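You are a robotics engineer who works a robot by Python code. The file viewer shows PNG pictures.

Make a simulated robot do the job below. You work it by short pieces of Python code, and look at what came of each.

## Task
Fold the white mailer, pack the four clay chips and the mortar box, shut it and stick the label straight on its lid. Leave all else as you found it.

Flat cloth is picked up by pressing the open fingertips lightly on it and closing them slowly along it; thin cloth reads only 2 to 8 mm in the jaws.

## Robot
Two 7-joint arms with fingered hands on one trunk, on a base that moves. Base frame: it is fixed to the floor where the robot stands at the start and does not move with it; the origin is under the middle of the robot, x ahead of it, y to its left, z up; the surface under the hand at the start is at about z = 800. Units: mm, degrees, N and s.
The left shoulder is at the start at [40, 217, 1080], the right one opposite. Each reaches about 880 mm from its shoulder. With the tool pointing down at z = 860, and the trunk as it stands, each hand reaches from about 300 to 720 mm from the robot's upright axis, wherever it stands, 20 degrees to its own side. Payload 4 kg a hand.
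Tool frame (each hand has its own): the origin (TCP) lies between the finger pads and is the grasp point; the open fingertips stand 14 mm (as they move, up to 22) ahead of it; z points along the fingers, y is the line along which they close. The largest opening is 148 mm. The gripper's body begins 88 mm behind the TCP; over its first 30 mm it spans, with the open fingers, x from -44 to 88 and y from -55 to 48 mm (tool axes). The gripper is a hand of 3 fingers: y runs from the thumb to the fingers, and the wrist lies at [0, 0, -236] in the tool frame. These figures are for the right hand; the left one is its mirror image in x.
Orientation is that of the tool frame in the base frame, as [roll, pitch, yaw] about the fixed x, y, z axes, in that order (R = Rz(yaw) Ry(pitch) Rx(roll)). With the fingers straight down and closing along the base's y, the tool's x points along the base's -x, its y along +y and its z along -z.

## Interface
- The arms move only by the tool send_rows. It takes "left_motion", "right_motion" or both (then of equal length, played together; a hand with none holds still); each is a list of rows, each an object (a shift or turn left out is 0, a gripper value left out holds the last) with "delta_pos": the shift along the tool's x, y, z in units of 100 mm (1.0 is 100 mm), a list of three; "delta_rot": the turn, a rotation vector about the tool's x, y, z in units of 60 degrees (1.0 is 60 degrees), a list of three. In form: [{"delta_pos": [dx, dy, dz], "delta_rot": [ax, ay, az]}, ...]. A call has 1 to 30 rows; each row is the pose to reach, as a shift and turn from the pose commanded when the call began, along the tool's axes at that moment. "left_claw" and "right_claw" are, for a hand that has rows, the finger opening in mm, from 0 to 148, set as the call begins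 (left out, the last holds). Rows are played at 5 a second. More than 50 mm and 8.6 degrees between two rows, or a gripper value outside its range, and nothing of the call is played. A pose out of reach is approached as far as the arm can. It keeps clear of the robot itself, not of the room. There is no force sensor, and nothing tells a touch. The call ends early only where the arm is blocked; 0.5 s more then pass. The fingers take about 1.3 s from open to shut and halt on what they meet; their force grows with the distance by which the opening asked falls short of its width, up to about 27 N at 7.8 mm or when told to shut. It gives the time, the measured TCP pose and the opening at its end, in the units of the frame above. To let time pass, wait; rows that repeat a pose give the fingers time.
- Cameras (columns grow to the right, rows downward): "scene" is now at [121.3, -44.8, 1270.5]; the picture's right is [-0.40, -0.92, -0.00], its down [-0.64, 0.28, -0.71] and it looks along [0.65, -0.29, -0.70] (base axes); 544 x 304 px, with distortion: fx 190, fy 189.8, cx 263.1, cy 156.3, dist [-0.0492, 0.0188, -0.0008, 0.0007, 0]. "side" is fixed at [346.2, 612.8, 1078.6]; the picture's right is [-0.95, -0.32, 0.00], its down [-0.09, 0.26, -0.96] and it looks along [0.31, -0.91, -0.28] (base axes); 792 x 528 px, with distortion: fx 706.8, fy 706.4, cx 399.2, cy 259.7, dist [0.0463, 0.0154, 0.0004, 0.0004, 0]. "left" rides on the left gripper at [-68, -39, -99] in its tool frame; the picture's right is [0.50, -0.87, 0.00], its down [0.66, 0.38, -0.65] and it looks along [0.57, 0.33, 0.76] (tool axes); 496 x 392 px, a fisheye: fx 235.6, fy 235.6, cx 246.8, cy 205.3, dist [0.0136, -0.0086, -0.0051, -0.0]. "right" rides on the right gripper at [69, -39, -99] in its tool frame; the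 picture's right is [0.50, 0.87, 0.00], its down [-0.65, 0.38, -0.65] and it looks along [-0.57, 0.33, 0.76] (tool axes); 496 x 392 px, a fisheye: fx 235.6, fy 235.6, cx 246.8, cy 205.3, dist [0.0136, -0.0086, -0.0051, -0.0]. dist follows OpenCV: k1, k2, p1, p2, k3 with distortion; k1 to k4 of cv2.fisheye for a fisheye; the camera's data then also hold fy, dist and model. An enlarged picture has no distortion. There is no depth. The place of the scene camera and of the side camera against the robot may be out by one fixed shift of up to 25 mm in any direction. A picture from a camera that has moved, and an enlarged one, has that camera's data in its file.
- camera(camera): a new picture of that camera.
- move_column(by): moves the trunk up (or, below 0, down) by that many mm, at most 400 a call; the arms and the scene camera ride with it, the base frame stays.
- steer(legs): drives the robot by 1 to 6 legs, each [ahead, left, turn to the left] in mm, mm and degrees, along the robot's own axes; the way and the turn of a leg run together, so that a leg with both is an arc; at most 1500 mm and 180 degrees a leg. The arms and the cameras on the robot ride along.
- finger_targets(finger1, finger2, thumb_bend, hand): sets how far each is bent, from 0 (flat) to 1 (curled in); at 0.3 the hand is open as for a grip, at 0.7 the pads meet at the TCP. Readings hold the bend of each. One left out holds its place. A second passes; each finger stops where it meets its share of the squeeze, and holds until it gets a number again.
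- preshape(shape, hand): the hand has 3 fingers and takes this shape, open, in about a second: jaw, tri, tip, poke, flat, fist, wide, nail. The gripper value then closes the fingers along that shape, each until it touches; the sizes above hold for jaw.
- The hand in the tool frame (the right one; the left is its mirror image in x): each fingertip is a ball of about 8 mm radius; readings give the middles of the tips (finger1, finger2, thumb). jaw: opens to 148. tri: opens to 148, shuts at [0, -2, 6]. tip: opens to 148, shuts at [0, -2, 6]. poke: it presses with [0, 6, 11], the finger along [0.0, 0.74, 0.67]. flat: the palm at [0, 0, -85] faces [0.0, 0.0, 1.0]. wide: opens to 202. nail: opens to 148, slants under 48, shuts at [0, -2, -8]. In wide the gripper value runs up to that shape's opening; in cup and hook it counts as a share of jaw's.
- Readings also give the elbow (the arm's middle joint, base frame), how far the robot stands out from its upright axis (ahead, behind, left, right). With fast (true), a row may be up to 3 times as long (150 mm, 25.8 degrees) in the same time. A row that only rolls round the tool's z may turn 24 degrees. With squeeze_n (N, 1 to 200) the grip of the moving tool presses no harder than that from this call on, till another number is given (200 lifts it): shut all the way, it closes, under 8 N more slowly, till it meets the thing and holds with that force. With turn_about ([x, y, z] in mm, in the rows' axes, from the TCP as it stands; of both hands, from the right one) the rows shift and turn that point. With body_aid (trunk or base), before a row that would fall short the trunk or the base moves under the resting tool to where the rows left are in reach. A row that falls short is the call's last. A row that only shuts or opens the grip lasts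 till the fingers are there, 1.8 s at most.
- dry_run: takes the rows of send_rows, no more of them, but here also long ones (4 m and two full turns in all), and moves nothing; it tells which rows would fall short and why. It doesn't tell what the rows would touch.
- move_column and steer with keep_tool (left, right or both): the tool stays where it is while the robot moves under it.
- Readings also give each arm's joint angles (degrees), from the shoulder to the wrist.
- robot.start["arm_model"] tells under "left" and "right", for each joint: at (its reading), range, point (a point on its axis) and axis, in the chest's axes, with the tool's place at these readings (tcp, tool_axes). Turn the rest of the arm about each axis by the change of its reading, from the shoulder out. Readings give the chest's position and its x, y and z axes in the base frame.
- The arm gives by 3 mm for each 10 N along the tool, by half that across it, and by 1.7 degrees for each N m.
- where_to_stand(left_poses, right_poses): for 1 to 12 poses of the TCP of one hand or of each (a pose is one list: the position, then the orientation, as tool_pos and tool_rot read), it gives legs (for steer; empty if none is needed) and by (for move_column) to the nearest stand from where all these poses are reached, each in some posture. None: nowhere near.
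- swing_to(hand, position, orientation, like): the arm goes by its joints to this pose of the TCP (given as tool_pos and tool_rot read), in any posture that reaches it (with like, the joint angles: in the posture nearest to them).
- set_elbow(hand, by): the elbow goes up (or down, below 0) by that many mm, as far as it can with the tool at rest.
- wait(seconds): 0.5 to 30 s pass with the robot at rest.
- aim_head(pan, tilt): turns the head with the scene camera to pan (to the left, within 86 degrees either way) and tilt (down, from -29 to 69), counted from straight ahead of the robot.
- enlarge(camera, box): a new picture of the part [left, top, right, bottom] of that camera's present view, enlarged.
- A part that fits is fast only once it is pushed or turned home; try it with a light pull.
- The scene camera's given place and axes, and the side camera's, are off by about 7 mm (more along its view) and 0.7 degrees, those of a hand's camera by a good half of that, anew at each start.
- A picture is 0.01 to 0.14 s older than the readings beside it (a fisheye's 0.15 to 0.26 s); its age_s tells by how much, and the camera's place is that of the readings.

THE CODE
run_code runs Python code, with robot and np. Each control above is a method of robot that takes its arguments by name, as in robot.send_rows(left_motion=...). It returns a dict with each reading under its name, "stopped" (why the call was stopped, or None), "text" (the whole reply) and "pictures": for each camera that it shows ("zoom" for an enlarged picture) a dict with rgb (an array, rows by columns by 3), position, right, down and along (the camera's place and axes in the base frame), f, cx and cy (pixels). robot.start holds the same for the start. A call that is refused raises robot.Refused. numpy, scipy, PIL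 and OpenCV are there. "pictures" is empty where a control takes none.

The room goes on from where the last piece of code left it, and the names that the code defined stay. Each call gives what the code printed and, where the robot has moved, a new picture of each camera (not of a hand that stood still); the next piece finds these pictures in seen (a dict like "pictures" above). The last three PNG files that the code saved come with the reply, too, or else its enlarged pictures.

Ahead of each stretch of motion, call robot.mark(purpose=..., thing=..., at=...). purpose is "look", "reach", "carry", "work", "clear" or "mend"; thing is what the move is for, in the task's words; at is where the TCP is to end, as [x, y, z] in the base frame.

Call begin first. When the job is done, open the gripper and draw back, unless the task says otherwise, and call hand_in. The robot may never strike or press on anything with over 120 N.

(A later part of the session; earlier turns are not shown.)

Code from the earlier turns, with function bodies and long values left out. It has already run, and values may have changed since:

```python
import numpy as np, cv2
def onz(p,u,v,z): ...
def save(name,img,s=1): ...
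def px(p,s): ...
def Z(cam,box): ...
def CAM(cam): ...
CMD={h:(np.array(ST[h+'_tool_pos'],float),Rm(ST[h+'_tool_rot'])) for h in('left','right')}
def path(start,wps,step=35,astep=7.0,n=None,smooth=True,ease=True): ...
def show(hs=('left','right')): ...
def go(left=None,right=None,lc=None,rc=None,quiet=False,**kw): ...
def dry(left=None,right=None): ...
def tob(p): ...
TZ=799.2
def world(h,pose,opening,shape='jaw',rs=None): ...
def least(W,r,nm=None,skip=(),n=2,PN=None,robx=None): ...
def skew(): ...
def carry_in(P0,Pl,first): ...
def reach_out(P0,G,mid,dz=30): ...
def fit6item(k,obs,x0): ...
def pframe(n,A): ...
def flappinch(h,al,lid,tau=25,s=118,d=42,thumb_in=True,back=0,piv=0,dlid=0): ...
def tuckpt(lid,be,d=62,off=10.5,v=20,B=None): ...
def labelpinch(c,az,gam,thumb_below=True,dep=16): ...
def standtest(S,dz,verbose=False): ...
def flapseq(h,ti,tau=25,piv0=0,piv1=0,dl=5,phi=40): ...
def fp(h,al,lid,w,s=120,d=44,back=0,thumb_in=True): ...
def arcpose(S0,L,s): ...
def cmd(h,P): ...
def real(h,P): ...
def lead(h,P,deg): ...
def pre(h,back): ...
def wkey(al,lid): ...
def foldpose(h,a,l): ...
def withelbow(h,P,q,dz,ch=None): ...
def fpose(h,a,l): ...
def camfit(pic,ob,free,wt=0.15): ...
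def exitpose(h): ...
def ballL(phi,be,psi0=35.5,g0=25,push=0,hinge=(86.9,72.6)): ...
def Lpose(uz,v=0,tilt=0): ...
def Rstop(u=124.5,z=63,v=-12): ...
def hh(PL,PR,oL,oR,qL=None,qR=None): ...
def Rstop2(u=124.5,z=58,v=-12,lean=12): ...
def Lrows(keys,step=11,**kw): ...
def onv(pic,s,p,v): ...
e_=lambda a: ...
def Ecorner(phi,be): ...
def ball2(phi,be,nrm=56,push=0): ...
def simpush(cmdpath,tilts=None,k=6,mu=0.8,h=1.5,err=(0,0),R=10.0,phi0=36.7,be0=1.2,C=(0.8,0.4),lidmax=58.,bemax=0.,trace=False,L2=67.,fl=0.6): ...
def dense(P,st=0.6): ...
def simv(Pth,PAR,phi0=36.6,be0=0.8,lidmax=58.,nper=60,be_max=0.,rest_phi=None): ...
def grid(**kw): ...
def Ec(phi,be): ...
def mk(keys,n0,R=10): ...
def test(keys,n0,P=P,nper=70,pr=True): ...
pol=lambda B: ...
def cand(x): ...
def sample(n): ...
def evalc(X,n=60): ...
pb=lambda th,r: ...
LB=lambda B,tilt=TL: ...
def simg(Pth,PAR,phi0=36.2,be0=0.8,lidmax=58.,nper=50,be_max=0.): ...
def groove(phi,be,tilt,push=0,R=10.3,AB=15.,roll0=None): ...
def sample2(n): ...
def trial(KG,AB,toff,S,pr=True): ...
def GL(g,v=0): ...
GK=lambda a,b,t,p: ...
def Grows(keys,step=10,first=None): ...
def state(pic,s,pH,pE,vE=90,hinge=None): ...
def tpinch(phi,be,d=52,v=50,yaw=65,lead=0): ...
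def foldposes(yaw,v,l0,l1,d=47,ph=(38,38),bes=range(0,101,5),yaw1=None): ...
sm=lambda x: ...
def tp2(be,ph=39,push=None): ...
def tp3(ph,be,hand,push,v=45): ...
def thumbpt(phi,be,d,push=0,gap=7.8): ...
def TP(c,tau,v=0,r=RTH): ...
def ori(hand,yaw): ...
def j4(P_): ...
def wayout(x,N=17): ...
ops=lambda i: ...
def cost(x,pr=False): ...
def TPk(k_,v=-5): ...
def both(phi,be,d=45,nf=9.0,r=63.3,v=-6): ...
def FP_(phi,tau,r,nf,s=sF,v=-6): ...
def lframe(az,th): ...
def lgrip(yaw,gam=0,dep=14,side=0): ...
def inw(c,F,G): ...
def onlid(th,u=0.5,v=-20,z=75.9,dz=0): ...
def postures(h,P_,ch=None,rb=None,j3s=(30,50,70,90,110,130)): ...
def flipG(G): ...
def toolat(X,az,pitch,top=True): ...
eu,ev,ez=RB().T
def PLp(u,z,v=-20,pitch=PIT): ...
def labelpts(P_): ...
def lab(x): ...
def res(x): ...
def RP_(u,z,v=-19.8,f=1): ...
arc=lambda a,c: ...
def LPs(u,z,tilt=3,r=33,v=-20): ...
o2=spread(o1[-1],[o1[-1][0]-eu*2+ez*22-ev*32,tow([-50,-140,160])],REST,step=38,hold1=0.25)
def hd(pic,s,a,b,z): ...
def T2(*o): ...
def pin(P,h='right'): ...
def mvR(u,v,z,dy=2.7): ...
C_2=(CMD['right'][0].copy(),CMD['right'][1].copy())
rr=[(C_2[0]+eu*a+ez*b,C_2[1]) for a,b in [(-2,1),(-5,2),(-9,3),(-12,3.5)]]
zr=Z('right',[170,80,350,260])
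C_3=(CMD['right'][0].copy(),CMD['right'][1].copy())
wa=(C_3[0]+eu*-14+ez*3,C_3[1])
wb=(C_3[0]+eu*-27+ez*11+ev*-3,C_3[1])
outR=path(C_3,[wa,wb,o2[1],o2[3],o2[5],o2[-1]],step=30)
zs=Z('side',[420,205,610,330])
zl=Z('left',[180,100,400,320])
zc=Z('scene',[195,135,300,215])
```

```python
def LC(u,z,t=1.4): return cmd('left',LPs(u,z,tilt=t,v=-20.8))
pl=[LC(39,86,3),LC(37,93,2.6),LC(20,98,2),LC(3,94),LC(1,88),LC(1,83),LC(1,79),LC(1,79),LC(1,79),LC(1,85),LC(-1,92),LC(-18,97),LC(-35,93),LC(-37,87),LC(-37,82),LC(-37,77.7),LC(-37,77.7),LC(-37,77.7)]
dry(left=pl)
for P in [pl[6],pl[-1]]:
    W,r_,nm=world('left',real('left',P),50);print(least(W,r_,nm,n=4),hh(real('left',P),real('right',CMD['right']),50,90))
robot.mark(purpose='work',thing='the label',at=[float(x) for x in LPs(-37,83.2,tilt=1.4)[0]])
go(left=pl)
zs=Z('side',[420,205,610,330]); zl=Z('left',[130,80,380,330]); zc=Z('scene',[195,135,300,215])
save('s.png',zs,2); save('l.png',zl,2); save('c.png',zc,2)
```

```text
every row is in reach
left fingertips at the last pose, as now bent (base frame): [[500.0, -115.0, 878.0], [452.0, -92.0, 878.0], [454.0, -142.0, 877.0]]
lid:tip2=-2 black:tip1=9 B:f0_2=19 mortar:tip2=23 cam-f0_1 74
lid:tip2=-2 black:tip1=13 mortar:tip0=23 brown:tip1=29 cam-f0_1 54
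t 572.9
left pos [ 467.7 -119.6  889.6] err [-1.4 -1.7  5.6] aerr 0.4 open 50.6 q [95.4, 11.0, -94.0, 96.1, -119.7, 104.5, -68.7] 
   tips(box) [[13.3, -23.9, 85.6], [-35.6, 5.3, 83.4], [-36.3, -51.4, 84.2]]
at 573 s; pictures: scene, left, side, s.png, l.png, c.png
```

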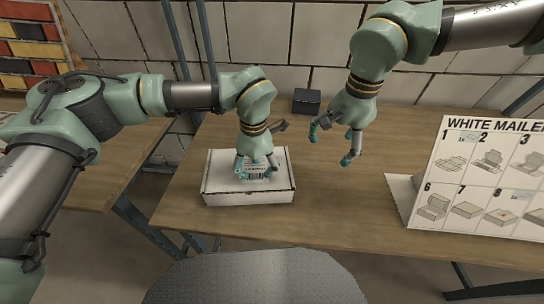

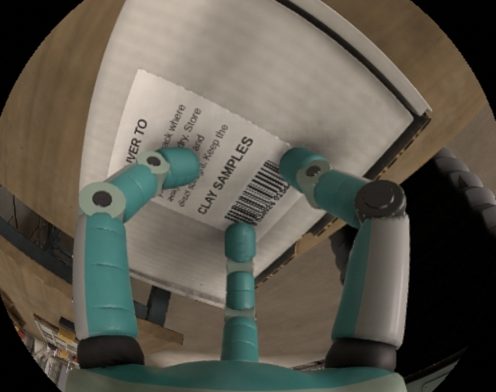

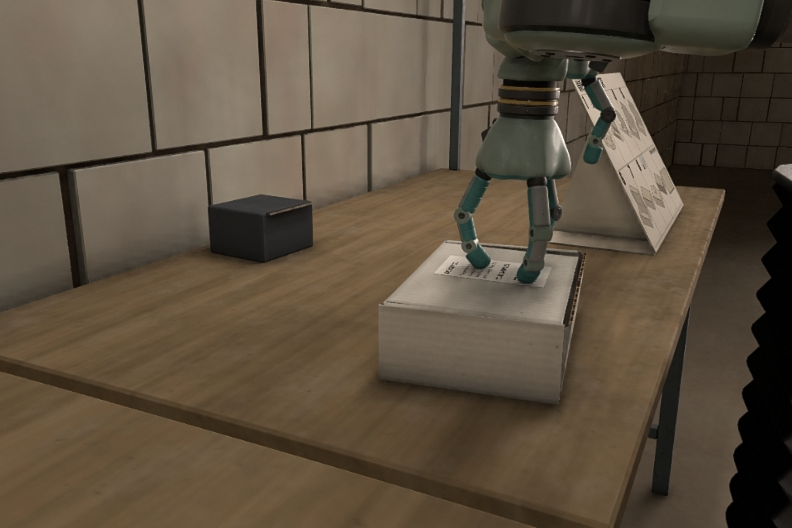

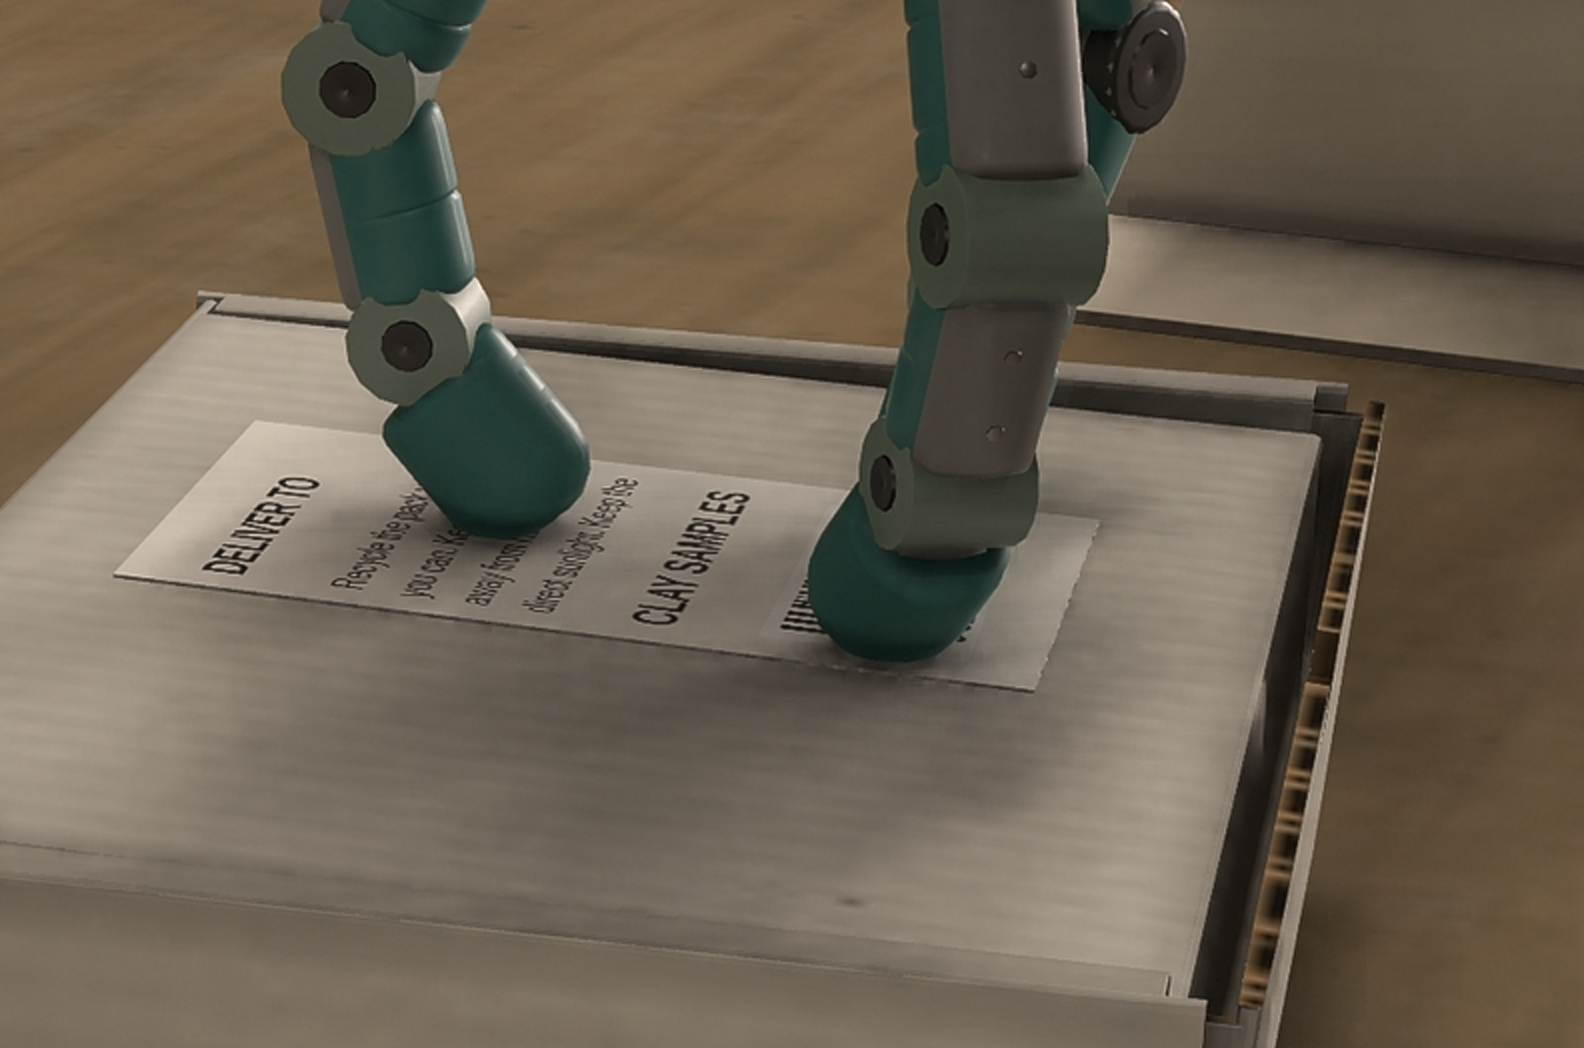

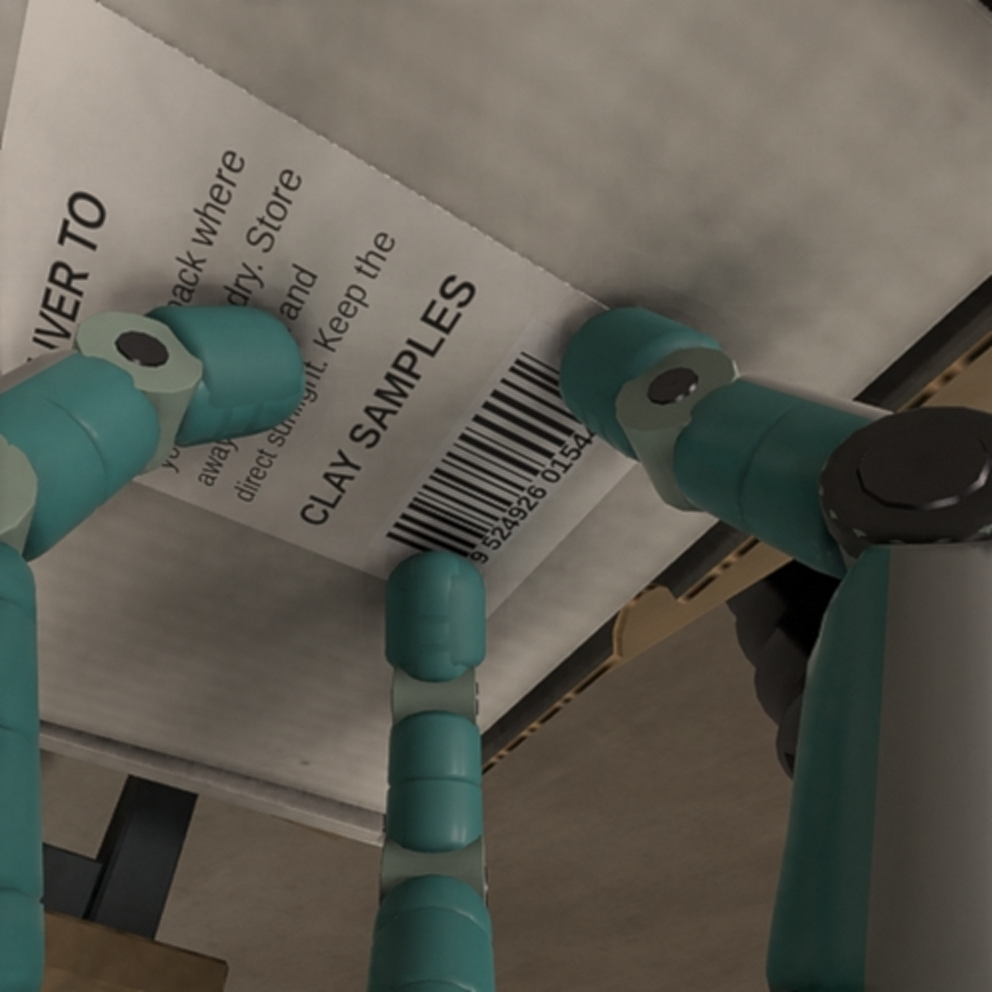

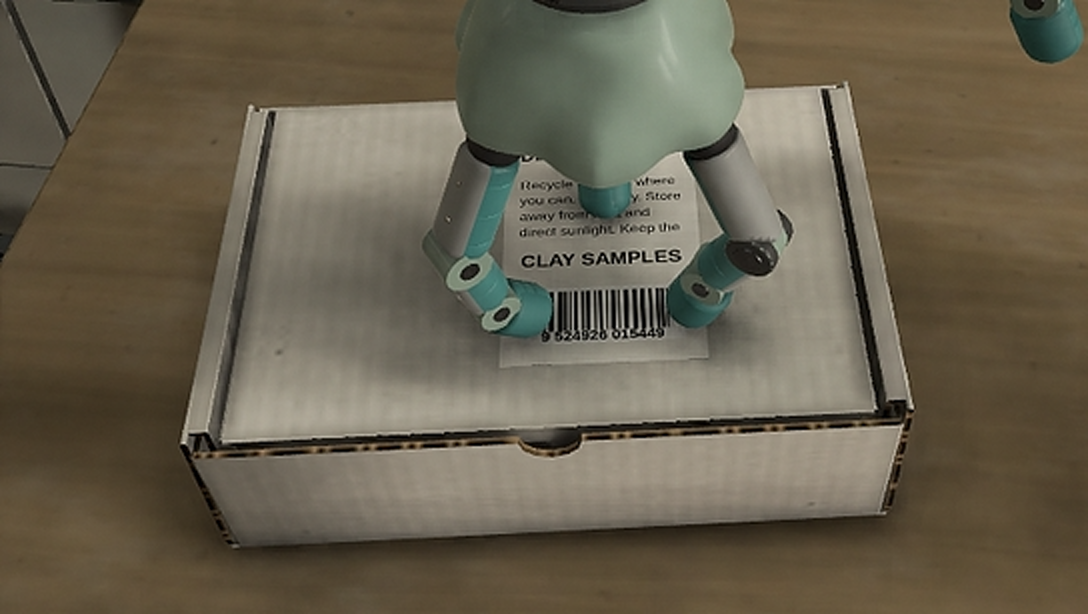

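```python
zs0=zs
pl=[LC(-37,80.5),LC(-37,82.4),LC(-40,82.4),LC(-44,82.3),LC(-47.5,82.2),LC(-49,82.2)]
robot.mark(purpose='work',thing='the label',at=[float(x) for x in LPs(-48,83,tilt=1.4)[0]])
go(left=pl)
zs=Z('side',[420,205,610,330]); zl=Z('left',[130,80,380,330])
save('s.png',zs,2); save('l.png',zl,1)
```

```text
t 574.9
left pos [ 455.4 -116.5  888.8] err [-1.7  1.8  0.3] aerr 0.4 open 50.0 q [95.5, 11.7, -93.6, 99.2, -119.9, 104.6, -66.3] 
   tips(box) [[1.1, -19.5, 84.9], [-49.2, 7.5, 82.6], [-48.4, -47.9, 83.5]]
at 575 s; pictures: scene, left, side, s.png, l.png
```

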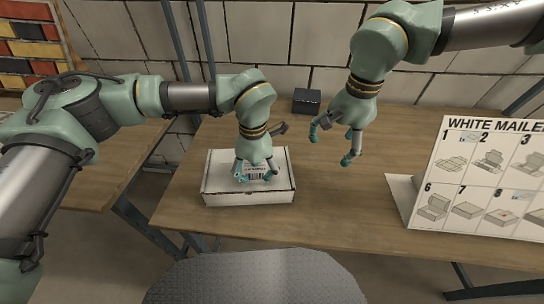

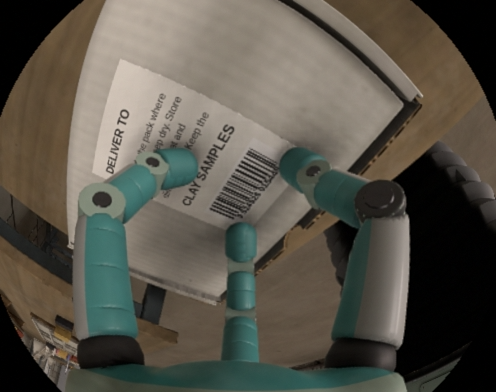

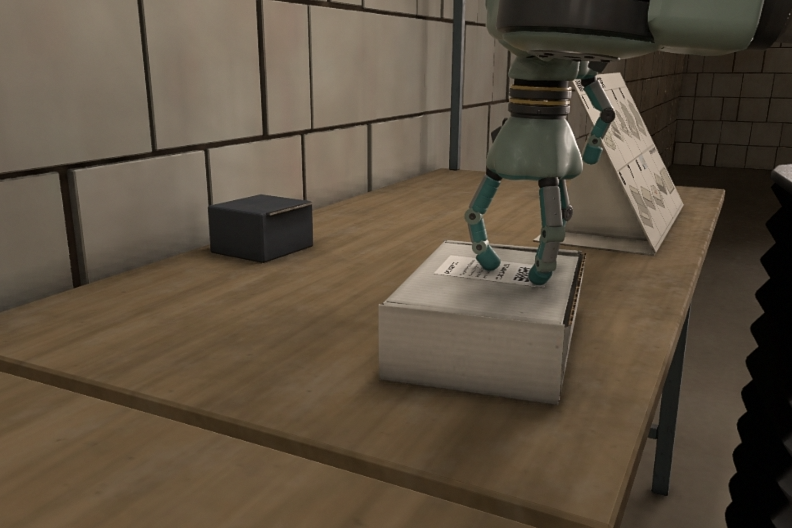

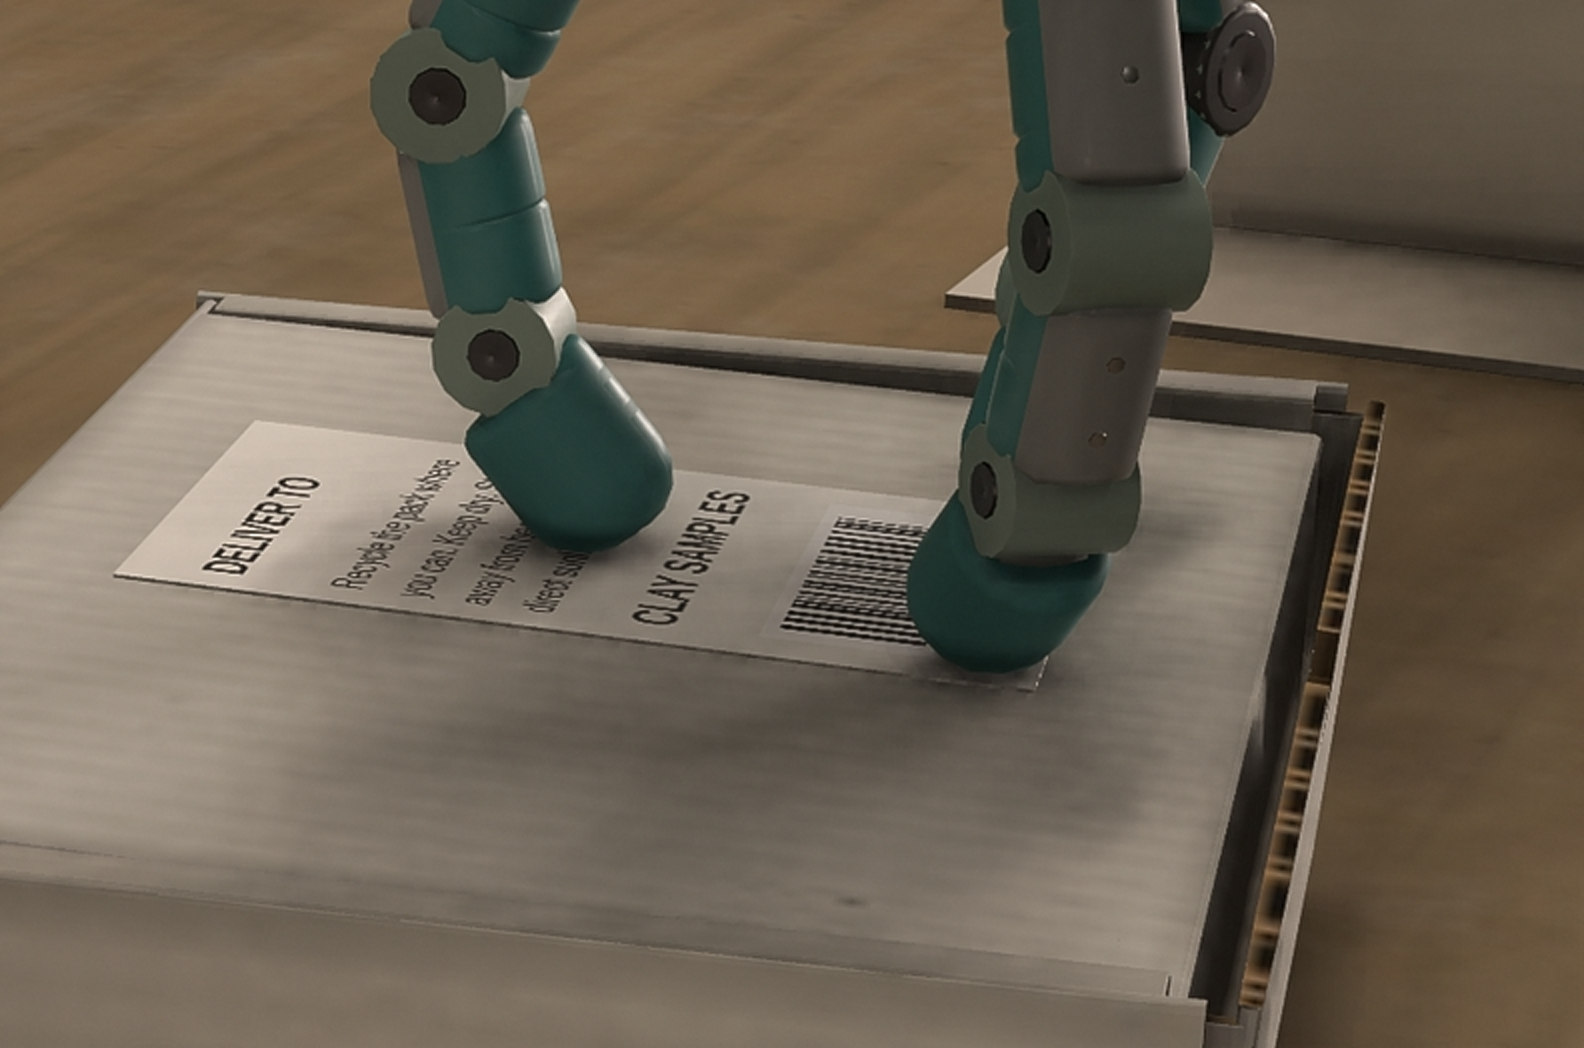

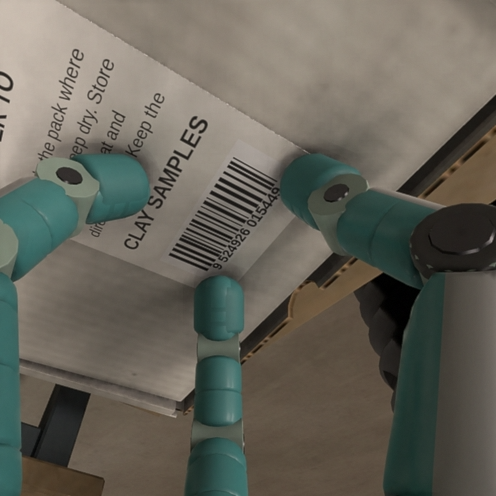

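```python
PF=cmd('left',LPs(-20,200,tilt=0,v=130))
pl=[LC(-49,95)]+path(LC(-49,95),[cmd('left',LPs(-44,140,tilt=1,v=5)),PF],step=32,ease=False)
dry(left=pl)
for P in pl[2:]:
    W,r_,nm=world('left',real('left',P),90);print(least(W,r_,nm),hh(real('left',P),real('right',CMD['right']),90,90))
robot.mark(purpose='clear',thing='the label',at=[float(x) for x in real('left',PF)[0]])
go(left=pl,lc=90)
zs=Z('side',[420,205,610,330]); zc=Z('scene',[195,135,300,215])
save('s.png',zs,2); save('c.png',zc,2)
```

```text
every row is in reach
left fingertips at the last pose, as now bent (base frame): [[512.0, 37.0, 999.0], [461.0, 63.0, 998.0], [463.0, 6.0, 999.0]]
lid:tip0=62 F:tip1=65 cam-f0_1 78
lid:tip0=77 F:tip2=81 cam-f0_1 102
iL:tip1=92 lid:tip0=92 cam-f0_1 128
iL:tip1=101 oL:tip1=101 cam-f0_1 156
iL:tip0=112 oL:tip1=112 f2_1-cam 181
iL:tip0=116 oL:tip0=116 f2_1-cam 211
t 577.2
left pos [ 480.    33.9 1003. ] err [-1.6  0.5 -2.9] aerr 0.3 open 89.7 q [109.7, 31.2, -94.2, 98.6, -110.4, 114.3, -91.1] 
   tips(box) [[50.4, 129.7, 197.7], [-30.5, 174.6, 197.2], [-29.0, 83.5, 198.2]]
at 577 s; pictures: scene, left, side, s.png, c.png
```

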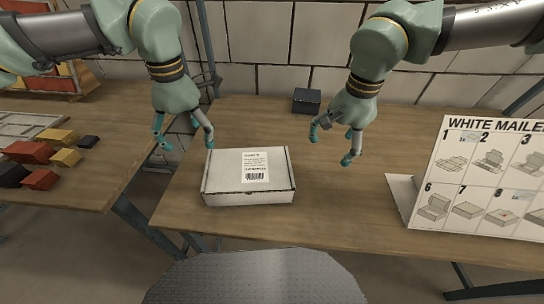

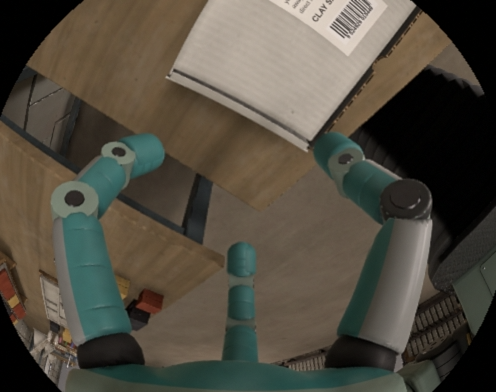

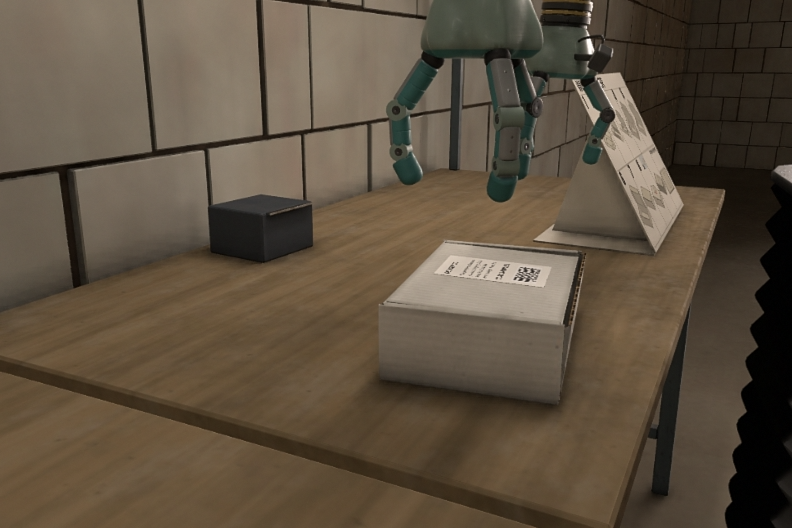

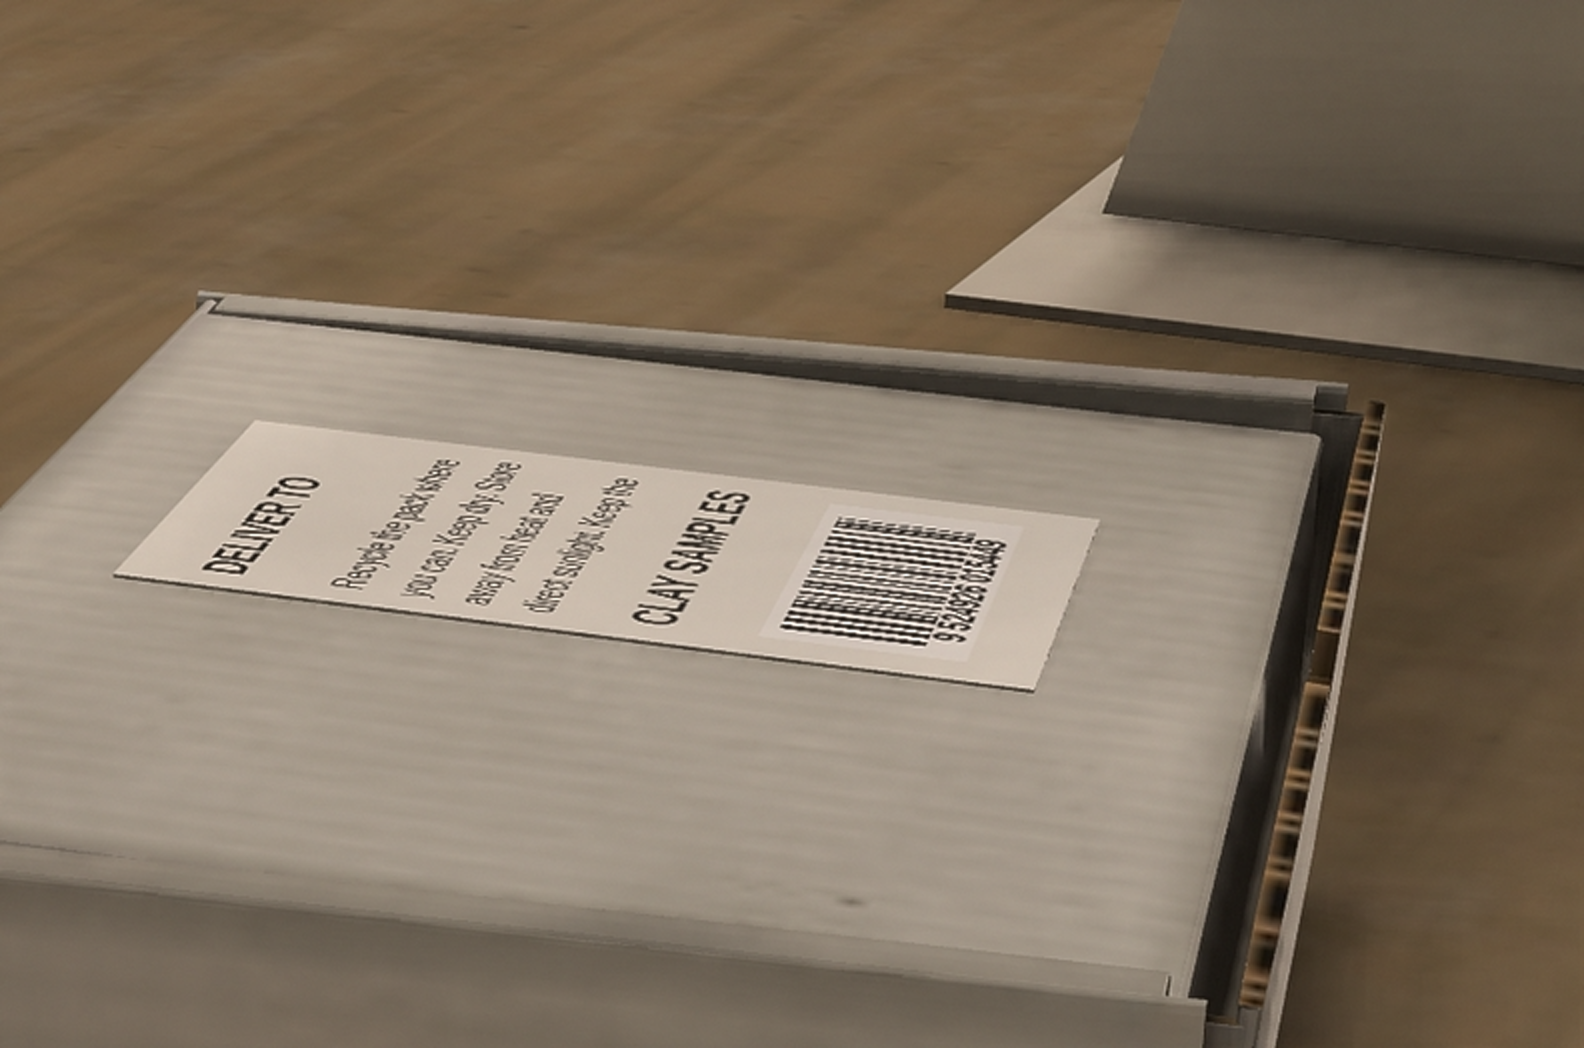

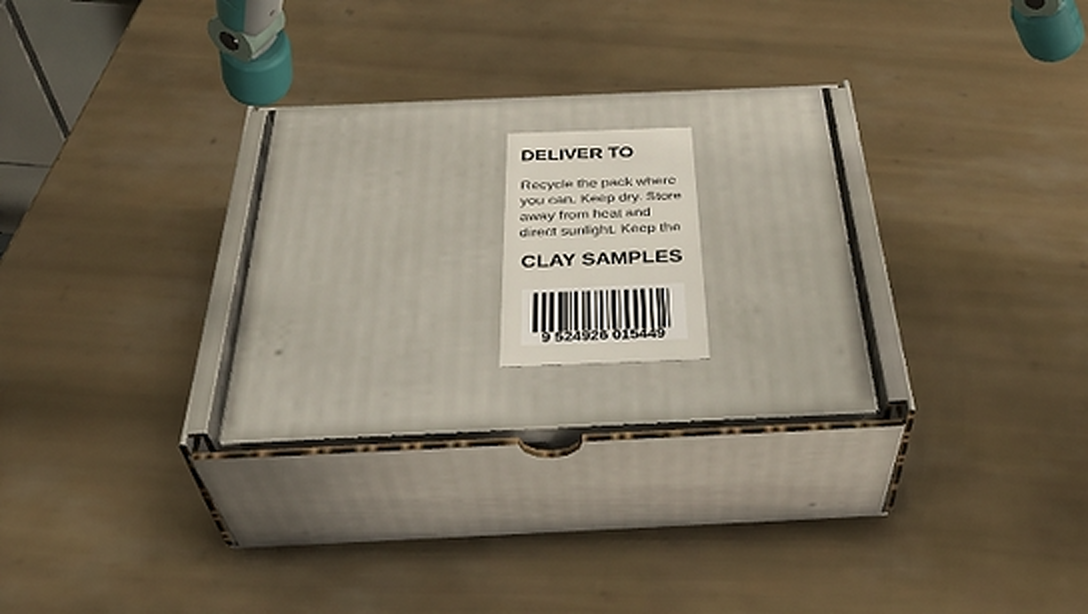

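```python
zl_=lambda u:73.6+u*0.026
def pl_on(pic,p,s=2,dz=0.4):
    z=74
    for _ in range(4):
        X=tob(onz(pic,*px(p,s),TZ+z));z=zl_(X[0])+dz
    return X[:2]
def an(a,b): d=b-a;return round(float((np.degrees(np.arctan2(d[1],d[0]))+45)%90-45),2)
Lc=[pl_on(zc,p) for p in [(508,133),(691,128),(709,358),(499,366)]];Bc=[pl_on(zc,p,dz=0) for p in [(276,111),(822,90),(875,411),(222,444)]]
print('scene label',np.round(Lc,1).tolist(),[an(Lc[i],Lc[(i+1)%4]) for i in range(4)])
print('scene lid  ',np.round(Bc,1).tolist(),[an(Bc[i],Bc[(i+1)%4]) for i in range(4)])
Ls=[pl_on(zs,p) for p in [(114,574),(254,420),(1099,520),(1034,690)]]
print('side label',np.round(Ls,1).tolist(),[an(Ls[i],Ls[(i+1)%4]) for i in range(4)])
s0=robot.start['pictures']['side']['rgb'];s1=CAM('side')['rgb']
save('cmp.png',np.vstack([s0,s1]),1.4)
c0=robot.start['pictures']['scene']['rgb'];c1=CAM('scene')['rgb']
save('cmp2.png',np.vstack([c0,c1]),2)
save('card.png',Z('scene',[400,105,544,250]),2)
```

```text
scene label [[58.6, 20.8], [57.0, -54.6], [-56.0, -53.3], [-55.0, 22.3]] [-1.2, -0.62, -0.71, -0.75]
scene lid   [[77.1, 117.9], [76.0, -111.4], [-81.1, -109.9], [-81.3, 117.4]] [-0.28, -0.55, 0.03, 0.19]
side label [[58.0, 16.0], [57.5, -59.9], [-56.6, -57.9], [-55.9, 17.6]] [-0.41, -0.97, -0.59, -0.84]
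at 577 s; pictures: cmp.png, cmp2.png, card.png
```

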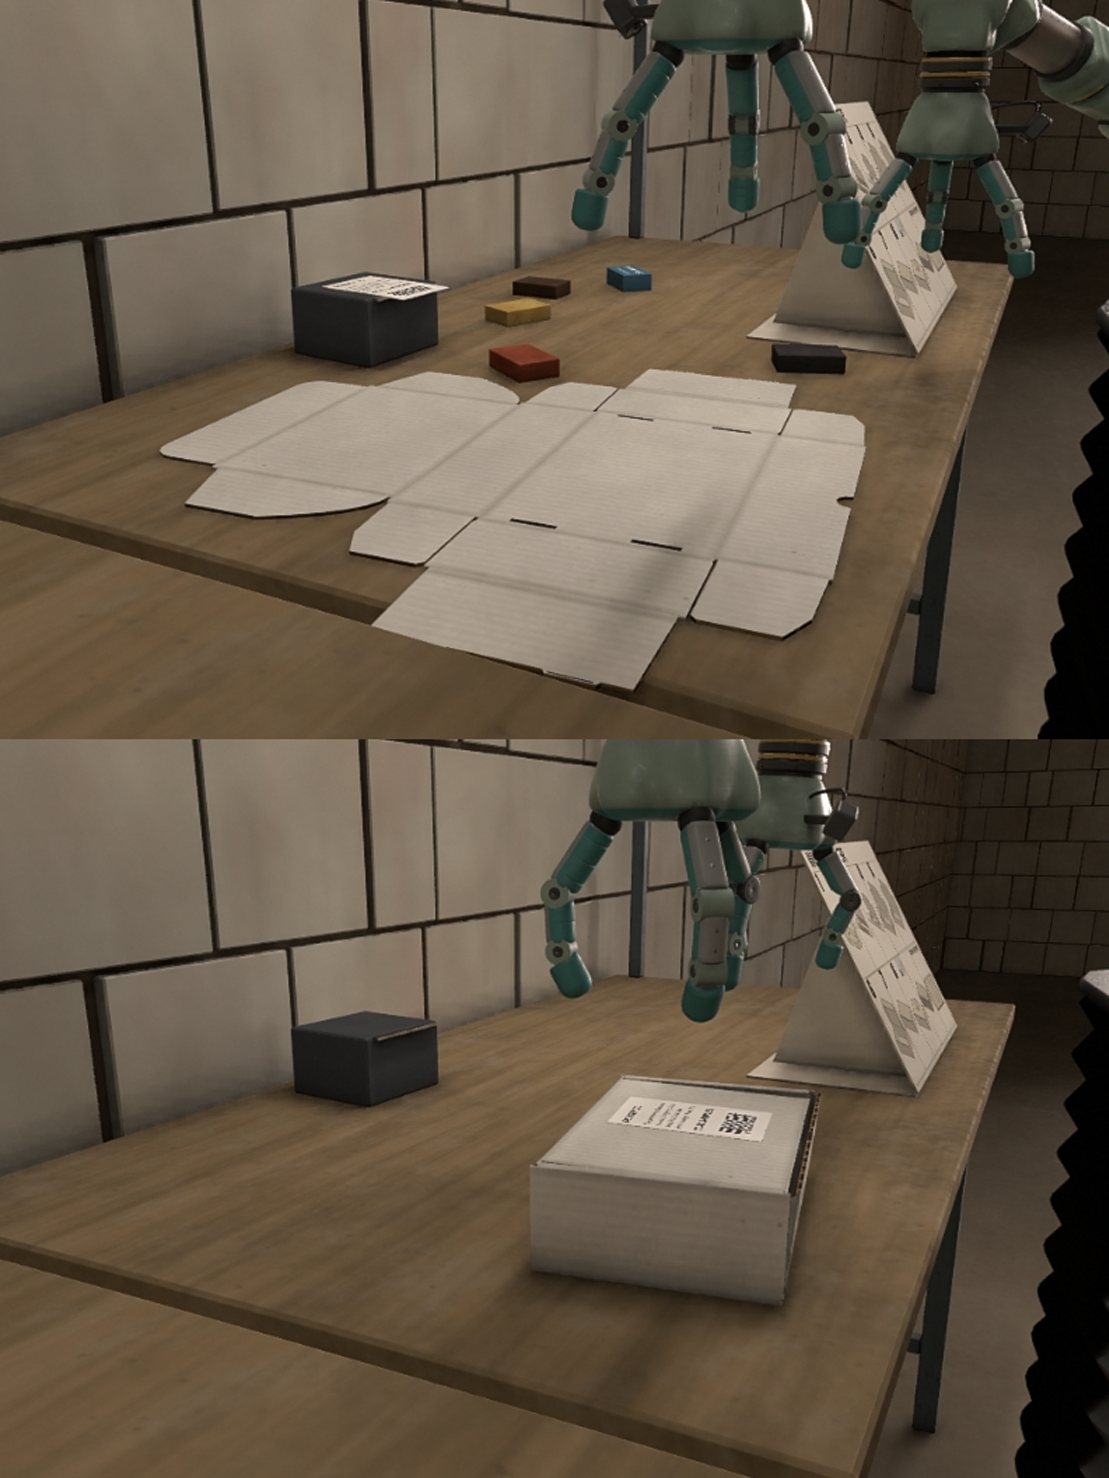

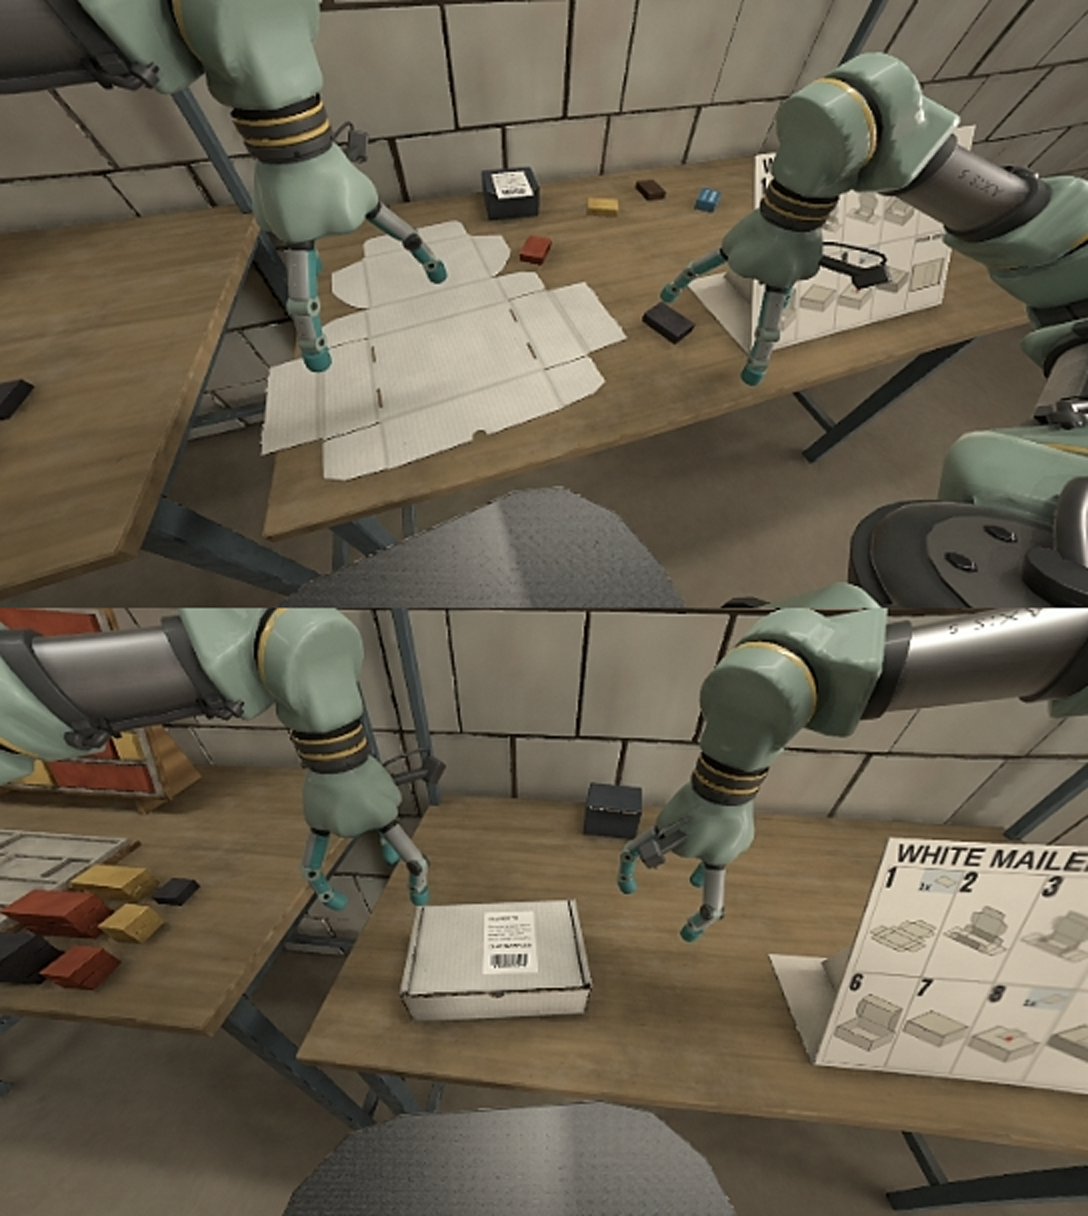

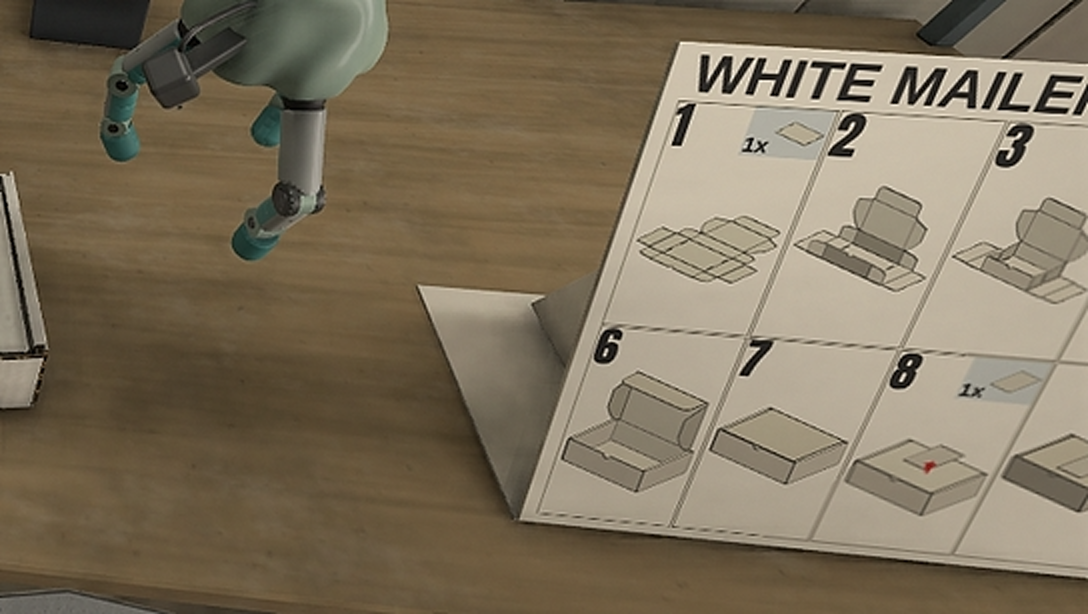

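Request:
hand_in()

```text
Handed in.
```

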